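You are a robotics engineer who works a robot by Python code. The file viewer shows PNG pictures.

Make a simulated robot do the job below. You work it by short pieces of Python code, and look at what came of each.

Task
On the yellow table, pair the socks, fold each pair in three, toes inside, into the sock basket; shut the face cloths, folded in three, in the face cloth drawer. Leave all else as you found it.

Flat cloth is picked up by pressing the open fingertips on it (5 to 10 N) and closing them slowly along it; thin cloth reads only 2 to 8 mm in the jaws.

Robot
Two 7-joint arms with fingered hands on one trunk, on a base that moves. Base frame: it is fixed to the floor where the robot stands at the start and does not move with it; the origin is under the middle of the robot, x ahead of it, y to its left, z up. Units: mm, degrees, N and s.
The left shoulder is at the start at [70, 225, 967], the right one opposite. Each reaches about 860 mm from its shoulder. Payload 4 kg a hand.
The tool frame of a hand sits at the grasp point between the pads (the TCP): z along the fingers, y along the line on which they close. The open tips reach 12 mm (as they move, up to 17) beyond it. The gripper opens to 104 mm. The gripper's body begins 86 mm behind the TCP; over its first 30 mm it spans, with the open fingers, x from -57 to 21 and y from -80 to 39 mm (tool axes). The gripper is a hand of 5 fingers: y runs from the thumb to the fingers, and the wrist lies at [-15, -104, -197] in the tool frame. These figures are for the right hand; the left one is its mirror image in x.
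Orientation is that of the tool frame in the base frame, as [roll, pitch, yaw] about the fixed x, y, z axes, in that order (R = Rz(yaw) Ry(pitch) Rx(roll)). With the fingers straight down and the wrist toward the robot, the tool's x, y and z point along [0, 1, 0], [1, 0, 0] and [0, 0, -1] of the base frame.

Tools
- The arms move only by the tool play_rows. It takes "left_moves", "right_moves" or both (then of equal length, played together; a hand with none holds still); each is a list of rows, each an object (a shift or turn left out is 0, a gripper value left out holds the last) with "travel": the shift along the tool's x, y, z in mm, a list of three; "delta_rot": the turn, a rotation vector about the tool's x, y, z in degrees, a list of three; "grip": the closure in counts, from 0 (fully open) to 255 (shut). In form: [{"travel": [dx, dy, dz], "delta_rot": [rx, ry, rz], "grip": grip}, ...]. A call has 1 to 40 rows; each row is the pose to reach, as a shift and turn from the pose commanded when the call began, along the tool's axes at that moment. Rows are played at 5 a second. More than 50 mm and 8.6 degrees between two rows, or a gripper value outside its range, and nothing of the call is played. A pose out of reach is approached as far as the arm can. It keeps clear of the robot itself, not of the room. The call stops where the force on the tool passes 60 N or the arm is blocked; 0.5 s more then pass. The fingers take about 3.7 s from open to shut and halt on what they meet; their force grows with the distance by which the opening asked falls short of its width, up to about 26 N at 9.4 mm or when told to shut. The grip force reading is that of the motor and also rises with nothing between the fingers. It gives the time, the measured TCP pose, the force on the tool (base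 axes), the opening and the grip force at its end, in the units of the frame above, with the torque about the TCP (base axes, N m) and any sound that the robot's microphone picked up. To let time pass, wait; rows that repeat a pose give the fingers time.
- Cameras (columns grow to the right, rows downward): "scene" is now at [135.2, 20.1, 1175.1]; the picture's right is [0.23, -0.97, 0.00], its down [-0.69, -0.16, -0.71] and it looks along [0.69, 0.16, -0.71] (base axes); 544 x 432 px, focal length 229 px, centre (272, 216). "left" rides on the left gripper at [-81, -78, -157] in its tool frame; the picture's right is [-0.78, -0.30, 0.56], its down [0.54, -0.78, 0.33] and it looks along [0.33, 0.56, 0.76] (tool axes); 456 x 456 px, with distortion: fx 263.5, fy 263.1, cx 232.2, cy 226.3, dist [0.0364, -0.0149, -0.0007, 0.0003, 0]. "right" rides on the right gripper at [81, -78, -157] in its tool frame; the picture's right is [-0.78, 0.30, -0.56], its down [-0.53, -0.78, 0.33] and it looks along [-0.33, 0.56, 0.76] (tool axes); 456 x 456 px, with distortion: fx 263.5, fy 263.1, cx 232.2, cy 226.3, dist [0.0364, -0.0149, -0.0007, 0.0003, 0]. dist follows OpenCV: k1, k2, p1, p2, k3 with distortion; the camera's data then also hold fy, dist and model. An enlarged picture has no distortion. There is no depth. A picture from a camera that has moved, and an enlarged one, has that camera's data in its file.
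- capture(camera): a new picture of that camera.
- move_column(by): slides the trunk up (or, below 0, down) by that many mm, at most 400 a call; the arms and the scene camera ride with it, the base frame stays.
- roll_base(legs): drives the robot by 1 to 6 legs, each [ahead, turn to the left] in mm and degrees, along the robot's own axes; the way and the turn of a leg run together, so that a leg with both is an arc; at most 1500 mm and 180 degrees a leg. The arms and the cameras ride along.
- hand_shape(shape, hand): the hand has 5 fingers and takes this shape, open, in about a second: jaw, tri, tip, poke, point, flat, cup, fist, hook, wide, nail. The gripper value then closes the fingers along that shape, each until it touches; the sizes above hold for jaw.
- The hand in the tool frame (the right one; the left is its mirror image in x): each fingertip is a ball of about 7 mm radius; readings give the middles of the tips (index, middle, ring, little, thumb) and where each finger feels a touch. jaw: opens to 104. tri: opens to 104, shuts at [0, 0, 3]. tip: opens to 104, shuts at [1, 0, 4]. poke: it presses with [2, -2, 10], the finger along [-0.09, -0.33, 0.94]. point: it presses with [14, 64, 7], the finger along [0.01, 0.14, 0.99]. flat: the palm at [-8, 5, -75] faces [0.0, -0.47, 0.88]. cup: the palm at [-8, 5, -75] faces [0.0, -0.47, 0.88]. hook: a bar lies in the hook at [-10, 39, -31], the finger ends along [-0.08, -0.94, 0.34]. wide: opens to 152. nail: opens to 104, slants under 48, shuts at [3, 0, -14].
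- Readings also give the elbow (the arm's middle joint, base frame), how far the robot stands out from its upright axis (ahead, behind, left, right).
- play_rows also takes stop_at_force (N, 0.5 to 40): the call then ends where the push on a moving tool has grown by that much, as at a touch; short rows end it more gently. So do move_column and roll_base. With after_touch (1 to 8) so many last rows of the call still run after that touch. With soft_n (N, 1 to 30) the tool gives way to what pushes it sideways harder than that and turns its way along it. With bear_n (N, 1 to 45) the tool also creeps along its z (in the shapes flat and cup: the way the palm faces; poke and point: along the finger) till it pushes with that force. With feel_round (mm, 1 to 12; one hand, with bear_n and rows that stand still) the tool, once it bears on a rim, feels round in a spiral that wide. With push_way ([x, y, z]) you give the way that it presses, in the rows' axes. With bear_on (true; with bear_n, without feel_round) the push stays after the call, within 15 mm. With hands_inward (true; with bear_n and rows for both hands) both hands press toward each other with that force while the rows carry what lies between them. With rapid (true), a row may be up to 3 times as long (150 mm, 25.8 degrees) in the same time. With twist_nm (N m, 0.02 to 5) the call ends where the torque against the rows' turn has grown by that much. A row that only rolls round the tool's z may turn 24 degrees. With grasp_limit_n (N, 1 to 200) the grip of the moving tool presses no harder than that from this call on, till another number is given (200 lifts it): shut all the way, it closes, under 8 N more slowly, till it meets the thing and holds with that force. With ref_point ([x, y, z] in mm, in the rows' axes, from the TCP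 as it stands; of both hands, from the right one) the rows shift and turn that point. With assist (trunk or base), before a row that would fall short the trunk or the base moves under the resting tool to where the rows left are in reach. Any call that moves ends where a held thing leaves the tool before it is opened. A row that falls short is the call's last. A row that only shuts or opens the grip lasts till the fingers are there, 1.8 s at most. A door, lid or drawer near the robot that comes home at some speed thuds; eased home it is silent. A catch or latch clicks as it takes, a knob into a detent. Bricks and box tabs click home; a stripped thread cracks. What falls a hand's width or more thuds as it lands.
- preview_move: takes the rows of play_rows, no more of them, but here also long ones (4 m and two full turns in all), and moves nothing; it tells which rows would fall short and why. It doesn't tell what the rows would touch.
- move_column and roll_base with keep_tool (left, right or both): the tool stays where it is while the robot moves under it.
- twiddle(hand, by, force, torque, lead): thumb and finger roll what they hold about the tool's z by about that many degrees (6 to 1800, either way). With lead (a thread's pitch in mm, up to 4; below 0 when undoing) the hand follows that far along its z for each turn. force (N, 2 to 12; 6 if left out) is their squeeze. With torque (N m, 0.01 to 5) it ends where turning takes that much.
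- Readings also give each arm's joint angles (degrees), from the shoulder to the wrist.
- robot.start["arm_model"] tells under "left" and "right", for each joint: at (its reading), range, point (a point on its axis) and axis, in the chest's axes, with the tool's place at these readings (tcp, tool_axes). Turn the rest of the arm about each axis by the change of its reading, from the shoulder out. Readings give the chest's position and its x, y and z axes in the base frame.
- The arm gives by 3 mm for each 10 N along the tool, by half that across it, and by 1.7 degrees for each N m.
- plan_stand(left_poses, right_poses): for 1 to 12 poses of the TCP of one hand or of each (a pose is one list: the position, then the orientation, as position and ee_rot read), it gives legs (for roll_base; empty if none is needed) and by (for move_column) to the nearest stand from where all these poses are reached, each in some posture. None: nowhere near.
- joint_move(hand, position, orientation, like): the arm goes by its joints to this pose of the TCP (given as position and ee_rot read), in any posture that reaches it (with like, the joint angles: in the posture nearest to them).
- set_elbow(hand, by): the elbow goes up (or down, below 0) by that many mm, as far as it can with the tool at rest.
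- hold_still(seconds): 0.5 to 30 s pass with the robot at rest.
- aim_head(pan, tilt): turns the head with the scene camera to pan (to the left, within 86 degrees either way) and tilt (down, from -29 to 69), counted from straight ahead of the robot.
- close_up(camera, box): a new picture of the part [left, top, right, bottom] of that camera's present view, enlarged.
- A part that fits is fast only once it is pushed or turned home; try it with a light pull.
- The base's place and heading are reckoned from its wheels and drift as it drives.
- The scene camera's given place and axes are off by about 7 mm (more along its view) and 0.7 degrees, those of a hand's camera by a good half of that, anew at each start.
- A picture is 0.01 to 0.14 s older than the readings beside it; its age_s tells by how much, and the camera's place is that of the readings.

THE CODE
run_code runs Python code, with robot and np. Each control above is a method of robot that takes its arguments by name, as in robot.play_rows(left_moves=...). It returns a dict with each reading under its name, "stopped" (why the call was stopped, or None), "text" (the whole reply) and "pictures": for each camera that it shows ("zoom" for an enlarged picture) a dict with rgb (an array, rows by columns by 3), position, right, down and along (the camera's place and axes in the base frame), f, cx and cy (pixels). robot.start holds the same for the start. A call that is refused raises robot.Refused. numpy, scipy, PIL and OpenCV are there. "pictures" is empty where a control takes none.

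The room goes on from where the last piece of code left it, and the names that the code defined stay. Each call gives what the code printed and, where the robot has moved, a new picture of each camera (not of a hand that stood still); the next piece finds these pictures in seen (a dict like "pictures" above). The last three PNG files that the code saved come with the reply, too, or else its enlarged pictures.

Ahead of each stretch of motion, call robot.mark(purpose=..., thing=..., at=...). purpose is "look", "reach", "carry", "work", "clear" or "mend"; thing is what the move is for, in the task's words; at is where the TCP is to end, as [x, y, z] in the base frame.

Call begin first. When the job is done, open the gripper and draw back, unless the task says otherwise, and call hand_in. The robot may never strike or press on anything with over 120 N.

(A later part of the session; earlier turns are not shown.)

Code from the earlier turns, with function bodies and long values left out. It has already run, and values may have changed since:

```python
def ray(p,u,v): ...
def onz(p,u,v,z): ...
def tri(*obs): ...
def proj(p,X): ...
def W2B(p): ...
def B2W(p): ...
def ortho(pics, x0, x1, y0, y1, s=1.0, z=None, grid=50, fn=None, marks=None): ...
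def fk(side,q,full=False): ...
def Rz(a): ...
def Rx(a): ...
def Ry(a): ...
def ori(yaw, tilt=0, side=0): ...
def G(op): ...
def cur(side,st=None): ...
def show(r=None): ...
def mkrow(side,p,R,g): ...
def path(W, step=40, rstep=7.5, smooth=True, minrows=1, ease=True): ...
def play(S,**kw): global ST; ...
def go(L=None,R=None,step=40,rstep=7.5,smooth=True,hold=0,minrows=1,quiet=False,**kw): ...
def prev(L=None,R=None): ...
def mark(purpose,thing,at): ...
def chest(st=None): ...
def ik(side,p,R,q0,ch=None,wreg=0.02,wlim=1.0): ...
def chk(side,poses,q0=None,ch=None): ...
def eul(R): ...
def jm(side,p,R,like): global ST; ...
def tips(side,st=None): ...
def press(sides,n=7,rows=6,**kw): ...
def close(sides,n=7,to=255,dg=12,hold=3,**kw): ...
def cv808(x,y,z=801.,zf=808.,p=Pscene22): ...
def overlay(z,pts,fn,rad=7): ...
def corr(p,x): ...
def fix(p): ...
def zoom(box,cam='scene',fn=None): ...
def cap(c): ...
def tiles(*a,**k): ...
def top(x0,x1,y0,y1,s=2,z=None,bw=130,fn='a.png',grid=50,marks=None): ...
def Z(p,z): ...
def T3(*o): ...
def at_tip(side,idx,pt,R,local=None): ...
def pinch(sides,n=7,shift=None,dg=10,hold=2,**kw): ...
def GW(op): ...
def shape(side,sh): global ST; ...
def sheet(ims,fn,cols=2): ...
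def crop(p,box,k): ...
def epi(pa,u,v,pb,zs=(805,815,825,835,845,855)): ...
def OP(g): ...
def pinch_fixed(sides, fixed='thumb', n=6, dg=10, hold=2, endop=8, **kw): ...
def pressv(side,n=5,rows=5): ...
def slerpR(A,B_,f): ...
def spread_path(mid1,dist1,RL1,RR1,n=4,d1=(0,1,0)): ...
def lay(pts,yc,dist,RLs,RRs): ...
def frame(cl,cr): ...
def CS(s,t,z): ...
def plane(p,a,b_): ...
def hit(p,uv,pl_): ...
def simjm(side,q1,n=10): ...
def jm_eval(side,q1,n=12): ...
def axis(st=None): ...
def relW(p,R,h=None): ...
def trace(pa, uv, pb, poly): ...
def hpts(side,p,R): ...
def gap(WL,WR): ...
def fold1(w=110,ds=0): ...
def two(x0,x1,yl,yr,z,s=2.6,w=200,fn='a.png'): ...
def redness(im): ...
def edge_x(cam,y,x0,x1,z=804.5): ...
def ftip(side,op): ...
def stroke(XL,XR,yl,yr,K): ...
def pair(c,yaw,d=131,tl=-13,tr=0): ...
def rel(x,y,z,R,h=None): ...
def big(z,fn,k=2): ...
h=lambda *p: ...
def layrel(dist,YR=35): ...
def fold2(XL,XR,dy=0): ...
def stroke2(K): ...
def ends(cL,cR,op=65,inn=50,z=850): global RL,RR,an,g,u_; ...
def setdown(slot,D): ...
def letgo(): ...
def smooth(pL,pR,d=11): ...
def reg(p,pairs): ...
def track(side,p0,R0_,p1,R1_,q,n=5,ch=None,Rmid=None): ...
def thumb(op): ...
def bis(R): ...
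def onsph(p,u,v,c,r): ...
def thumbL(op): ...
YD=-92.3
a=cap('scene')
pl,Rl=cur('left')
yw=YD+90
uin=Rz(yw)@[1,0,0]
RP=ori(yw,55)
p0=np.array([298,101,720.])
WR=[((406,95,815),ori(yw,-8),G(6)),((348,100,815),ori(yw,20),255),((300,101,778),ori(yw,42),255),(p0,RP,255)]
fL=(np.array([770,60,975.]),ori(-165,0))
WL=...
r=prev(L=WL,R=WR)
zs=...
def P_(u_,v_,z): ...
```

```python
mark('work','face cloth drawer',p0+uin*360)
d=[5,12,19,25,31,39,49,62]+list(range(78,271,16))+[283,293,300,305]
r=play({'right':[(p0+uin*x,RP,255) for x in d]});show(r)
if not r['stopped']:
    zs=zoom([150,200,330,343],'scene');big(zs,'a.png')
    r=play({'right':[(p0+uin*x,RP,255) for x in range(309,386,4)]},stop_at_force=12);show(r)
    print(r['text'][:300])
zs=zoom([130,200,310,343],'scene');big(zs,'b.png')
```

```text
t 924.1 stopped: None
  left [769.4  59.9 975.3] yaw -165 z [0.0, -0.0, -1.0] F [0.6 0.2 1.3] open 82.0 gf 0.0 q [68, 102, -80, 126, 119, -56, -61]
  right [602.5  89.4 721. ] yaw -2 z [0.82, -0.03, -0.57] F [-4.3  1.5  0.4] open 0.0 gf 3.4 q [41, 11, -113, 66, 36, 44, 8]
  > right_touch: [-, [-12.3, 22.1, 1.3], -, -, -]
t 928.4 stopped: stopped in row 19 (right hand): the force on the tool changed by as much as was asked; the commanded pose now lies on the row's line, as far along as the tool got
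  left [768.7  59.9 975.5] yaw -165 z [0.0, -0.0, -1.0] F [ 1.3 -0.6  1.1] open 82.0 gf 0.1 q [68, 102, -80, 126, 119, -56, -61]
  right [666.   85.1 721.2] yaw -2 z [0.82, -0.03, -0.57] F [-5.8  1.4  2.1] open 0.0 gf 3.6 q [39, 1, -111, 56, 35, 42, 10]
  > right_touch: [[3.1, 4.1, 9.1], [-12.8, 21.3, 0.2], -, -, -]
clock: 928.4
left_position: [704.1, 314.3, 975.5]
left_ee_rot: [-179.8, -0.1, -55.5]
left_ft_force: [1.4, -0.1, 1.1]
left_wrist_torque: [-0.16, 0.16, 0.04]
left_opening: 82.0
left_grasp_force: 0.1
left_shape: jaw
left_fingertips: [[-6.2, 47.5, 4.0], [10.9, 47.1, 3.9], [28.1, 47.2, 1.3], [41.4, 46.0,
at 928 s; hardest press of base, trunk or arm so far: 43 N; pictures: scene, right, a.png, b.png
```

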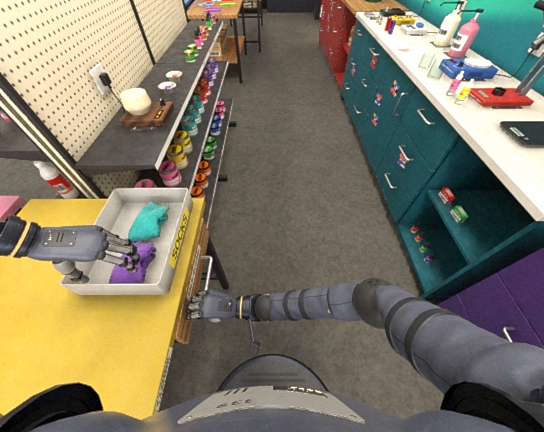

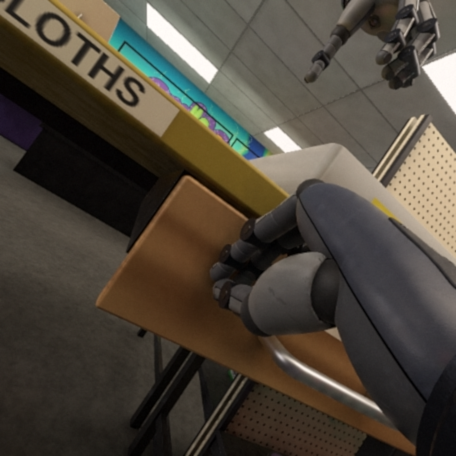

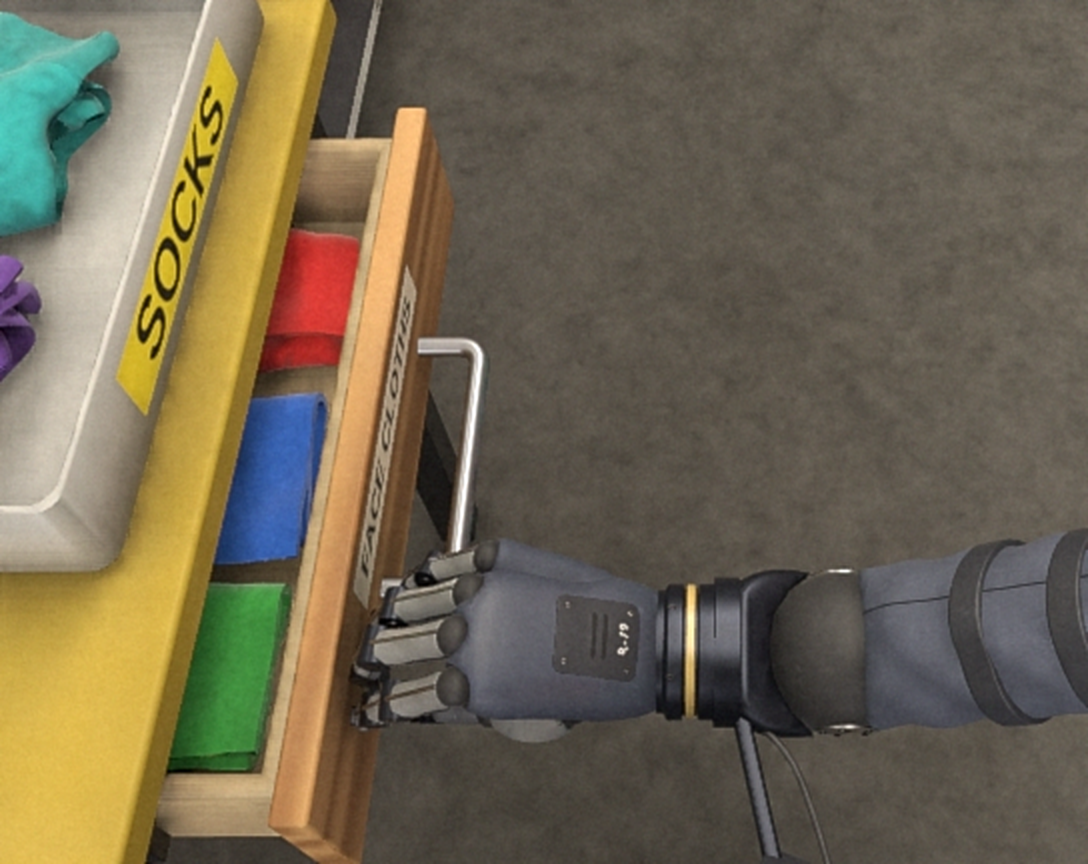

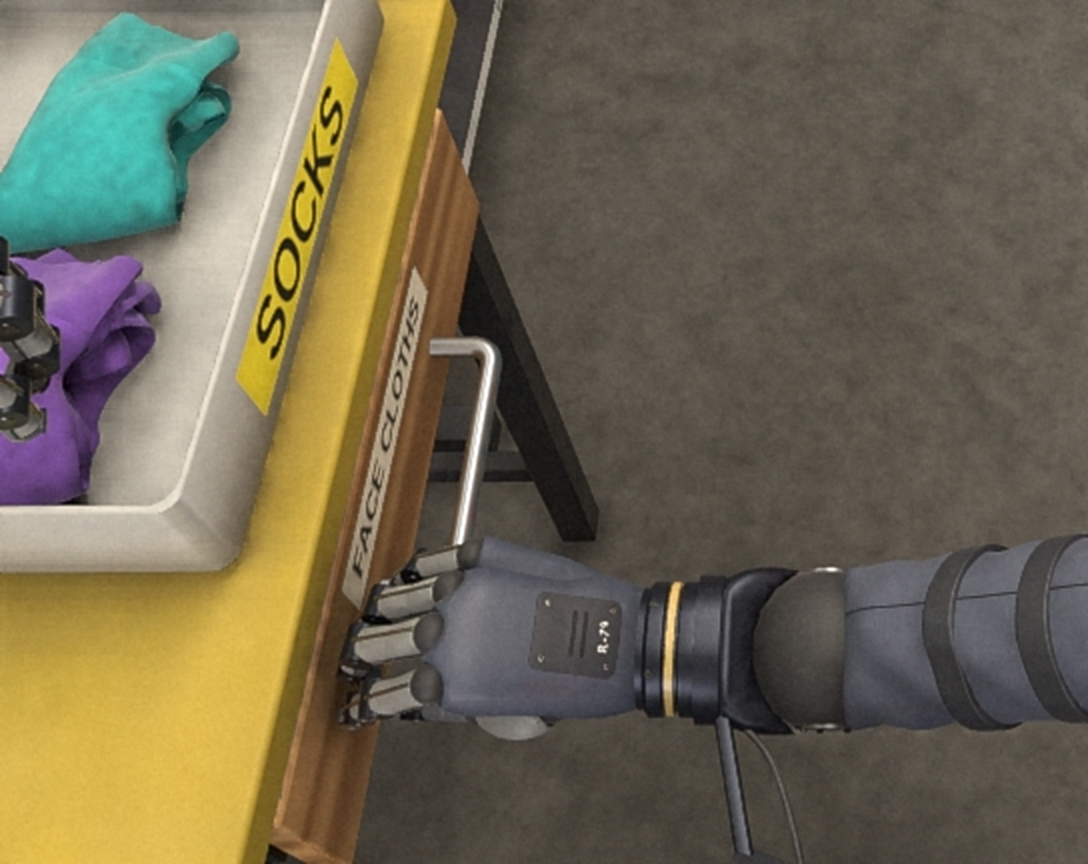

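```python
z0=zoom([90,140,230,280],'right')
pr,Rr=cur('right');pl,Rl=cur('left')
fR=(np.array([480,70,900.]),ori(yw-12,28))
WR=[(pr-uin*45+[0,0,6],Rr,G(14)),(pr-uin*120+[0,0,70],slerpR(Rr,fR[1],.45),G(56)),(*fR,0)]
WL=[(pl+[0,8,4],Rl,G(88)),(pl+[0,35,18],Rl,G(98)),(pl+[0,70,35],Rl,0)]
r=prev(L=WL,R=WR)
if 'every row' in r['text']:
    mark('clear','face cloth drawer',fR[0])
    go(L=WL,R=WR,step=26,hold=2)
    z1=zoom([130,200,310,360],'scene');big(z1,'a.png');big(z0,'b.png')
    big(cap('left'),'c.png')
```

```text
every row is in reach
left fingertips at the last pose, as now bent (base frame): [[640.0, 359.0, 1006.0], [649.0, 345.0, 1006.0], [659.0, 331.0, 1009.0], [667.0, 320.0, 1024.0], [721.0, 408.0, 1008.0]]
right fingertips at the last pose, as now bent (base frame): [[435.0, 235.0, 898.0], [435.0, 217.0, 897.0], [436.0, 201.0, 900.0], [434.0, 186.0, 912.0], [426.0, 226.0, 894.0]]
t 933.0 stopped: None
  left [ 769.3  129.5 1010.5] yaw -165 z [0.0, -0.0, -1.0] F [ 0.6 -0.7  0.2] open 100.8 gf 0.0 q [70, 117, -78, 137, 125, -59, -65]
  right [482.1  70.2 899.2] yaw -14 z [0.45, -0.11, -0.88] F [ 0.6  1.5 -0.2] open 102.3 gf 0.1 q [41, 43, -79, 128, 43, -27, 5]
at 933 s; hardest press of base, trunk or arm so far: 43 N; pictures: scene, right, left, a.png, b.png, c.png
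```

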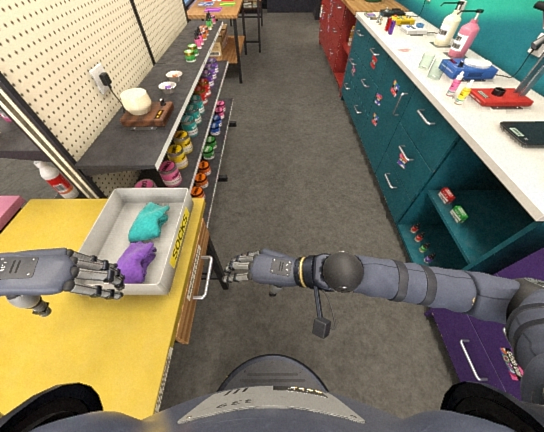

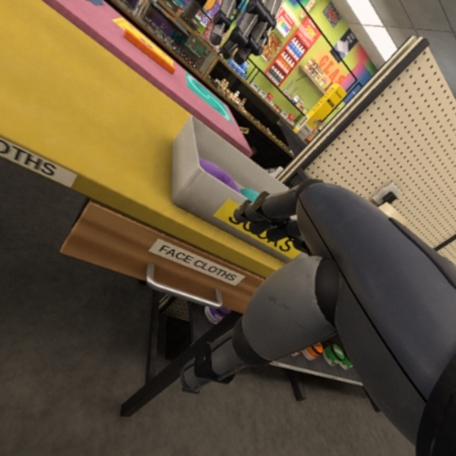

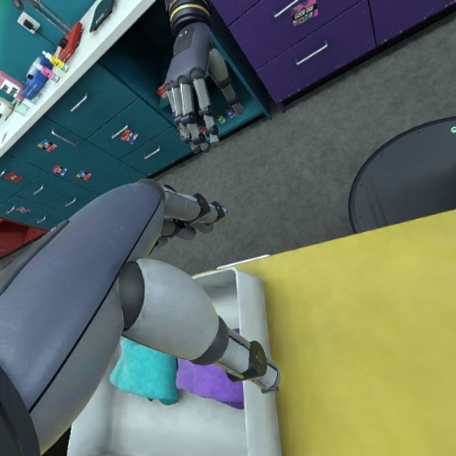

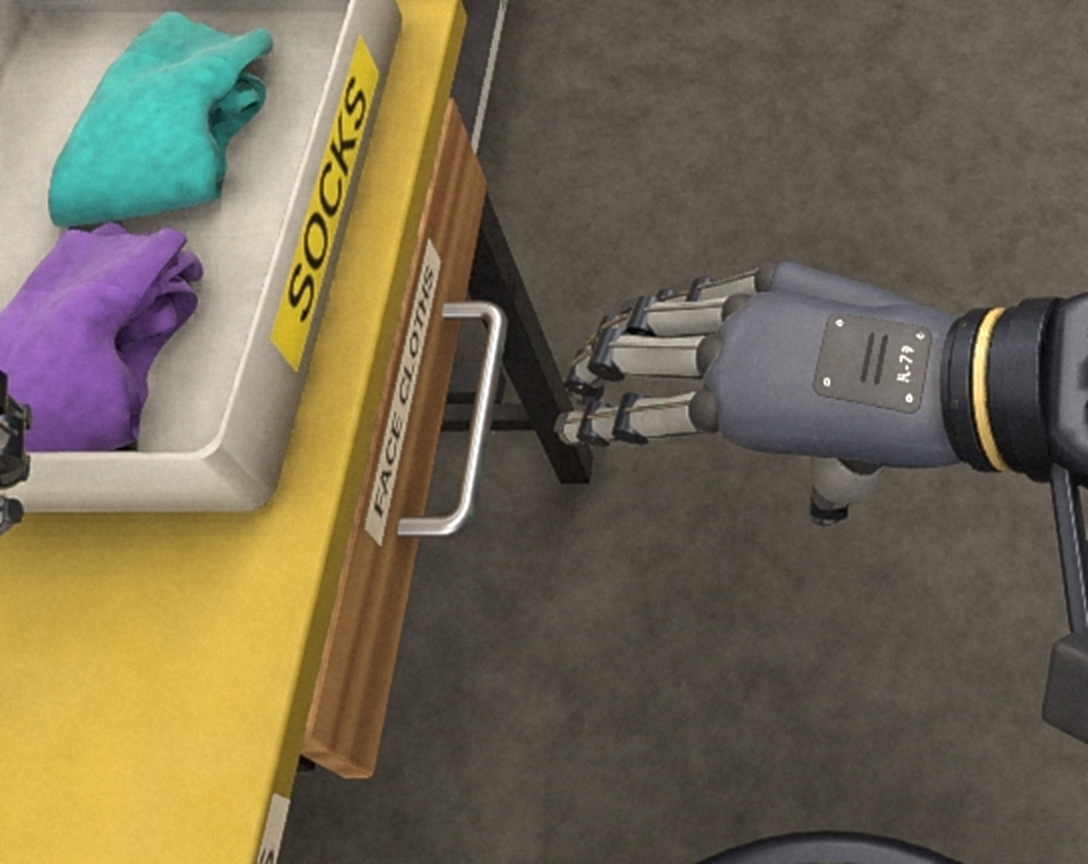

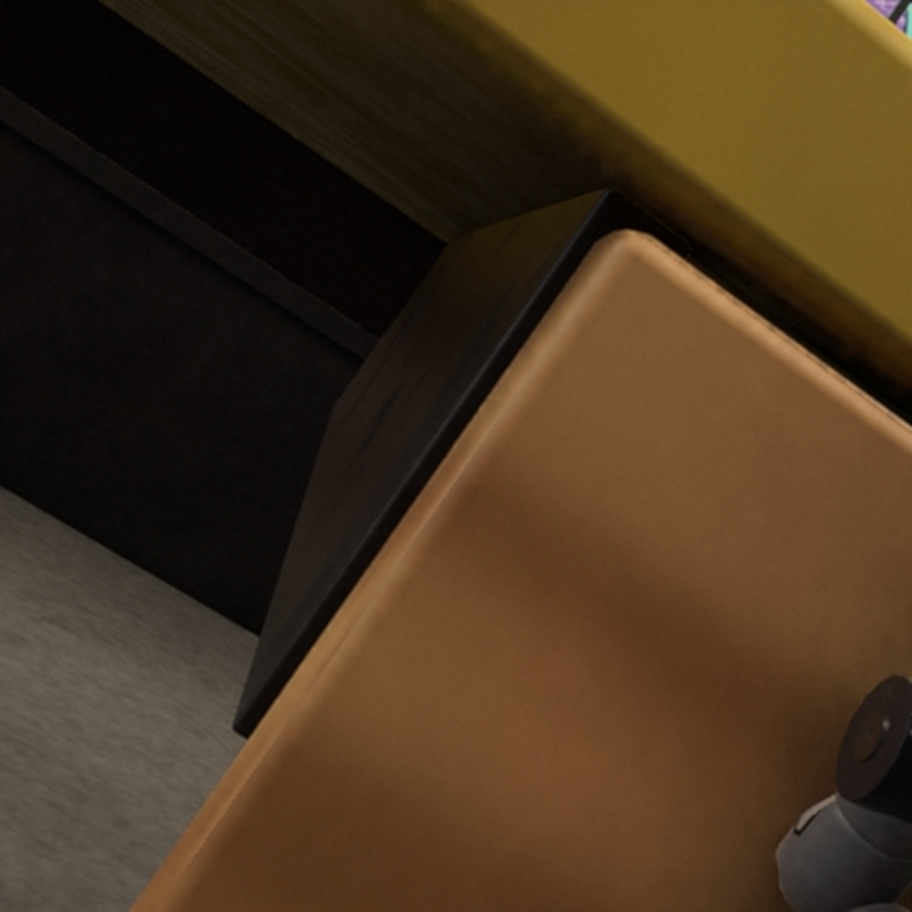

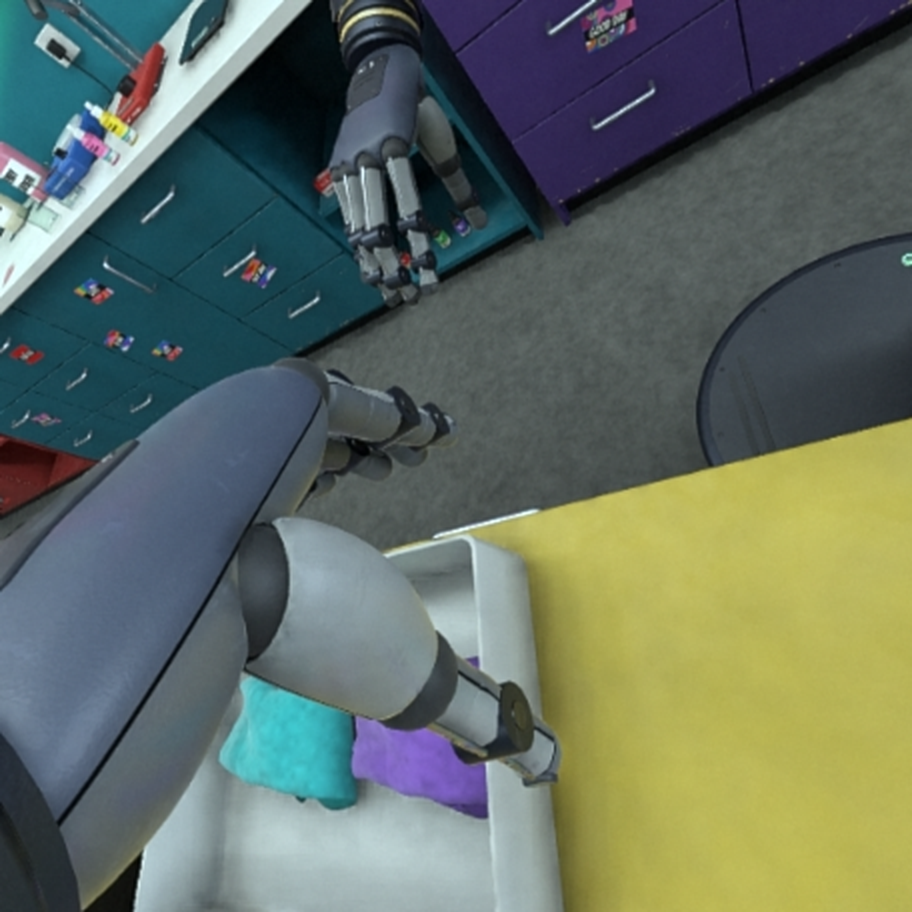

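Request:
hand_in()

```text
Handed in.
```

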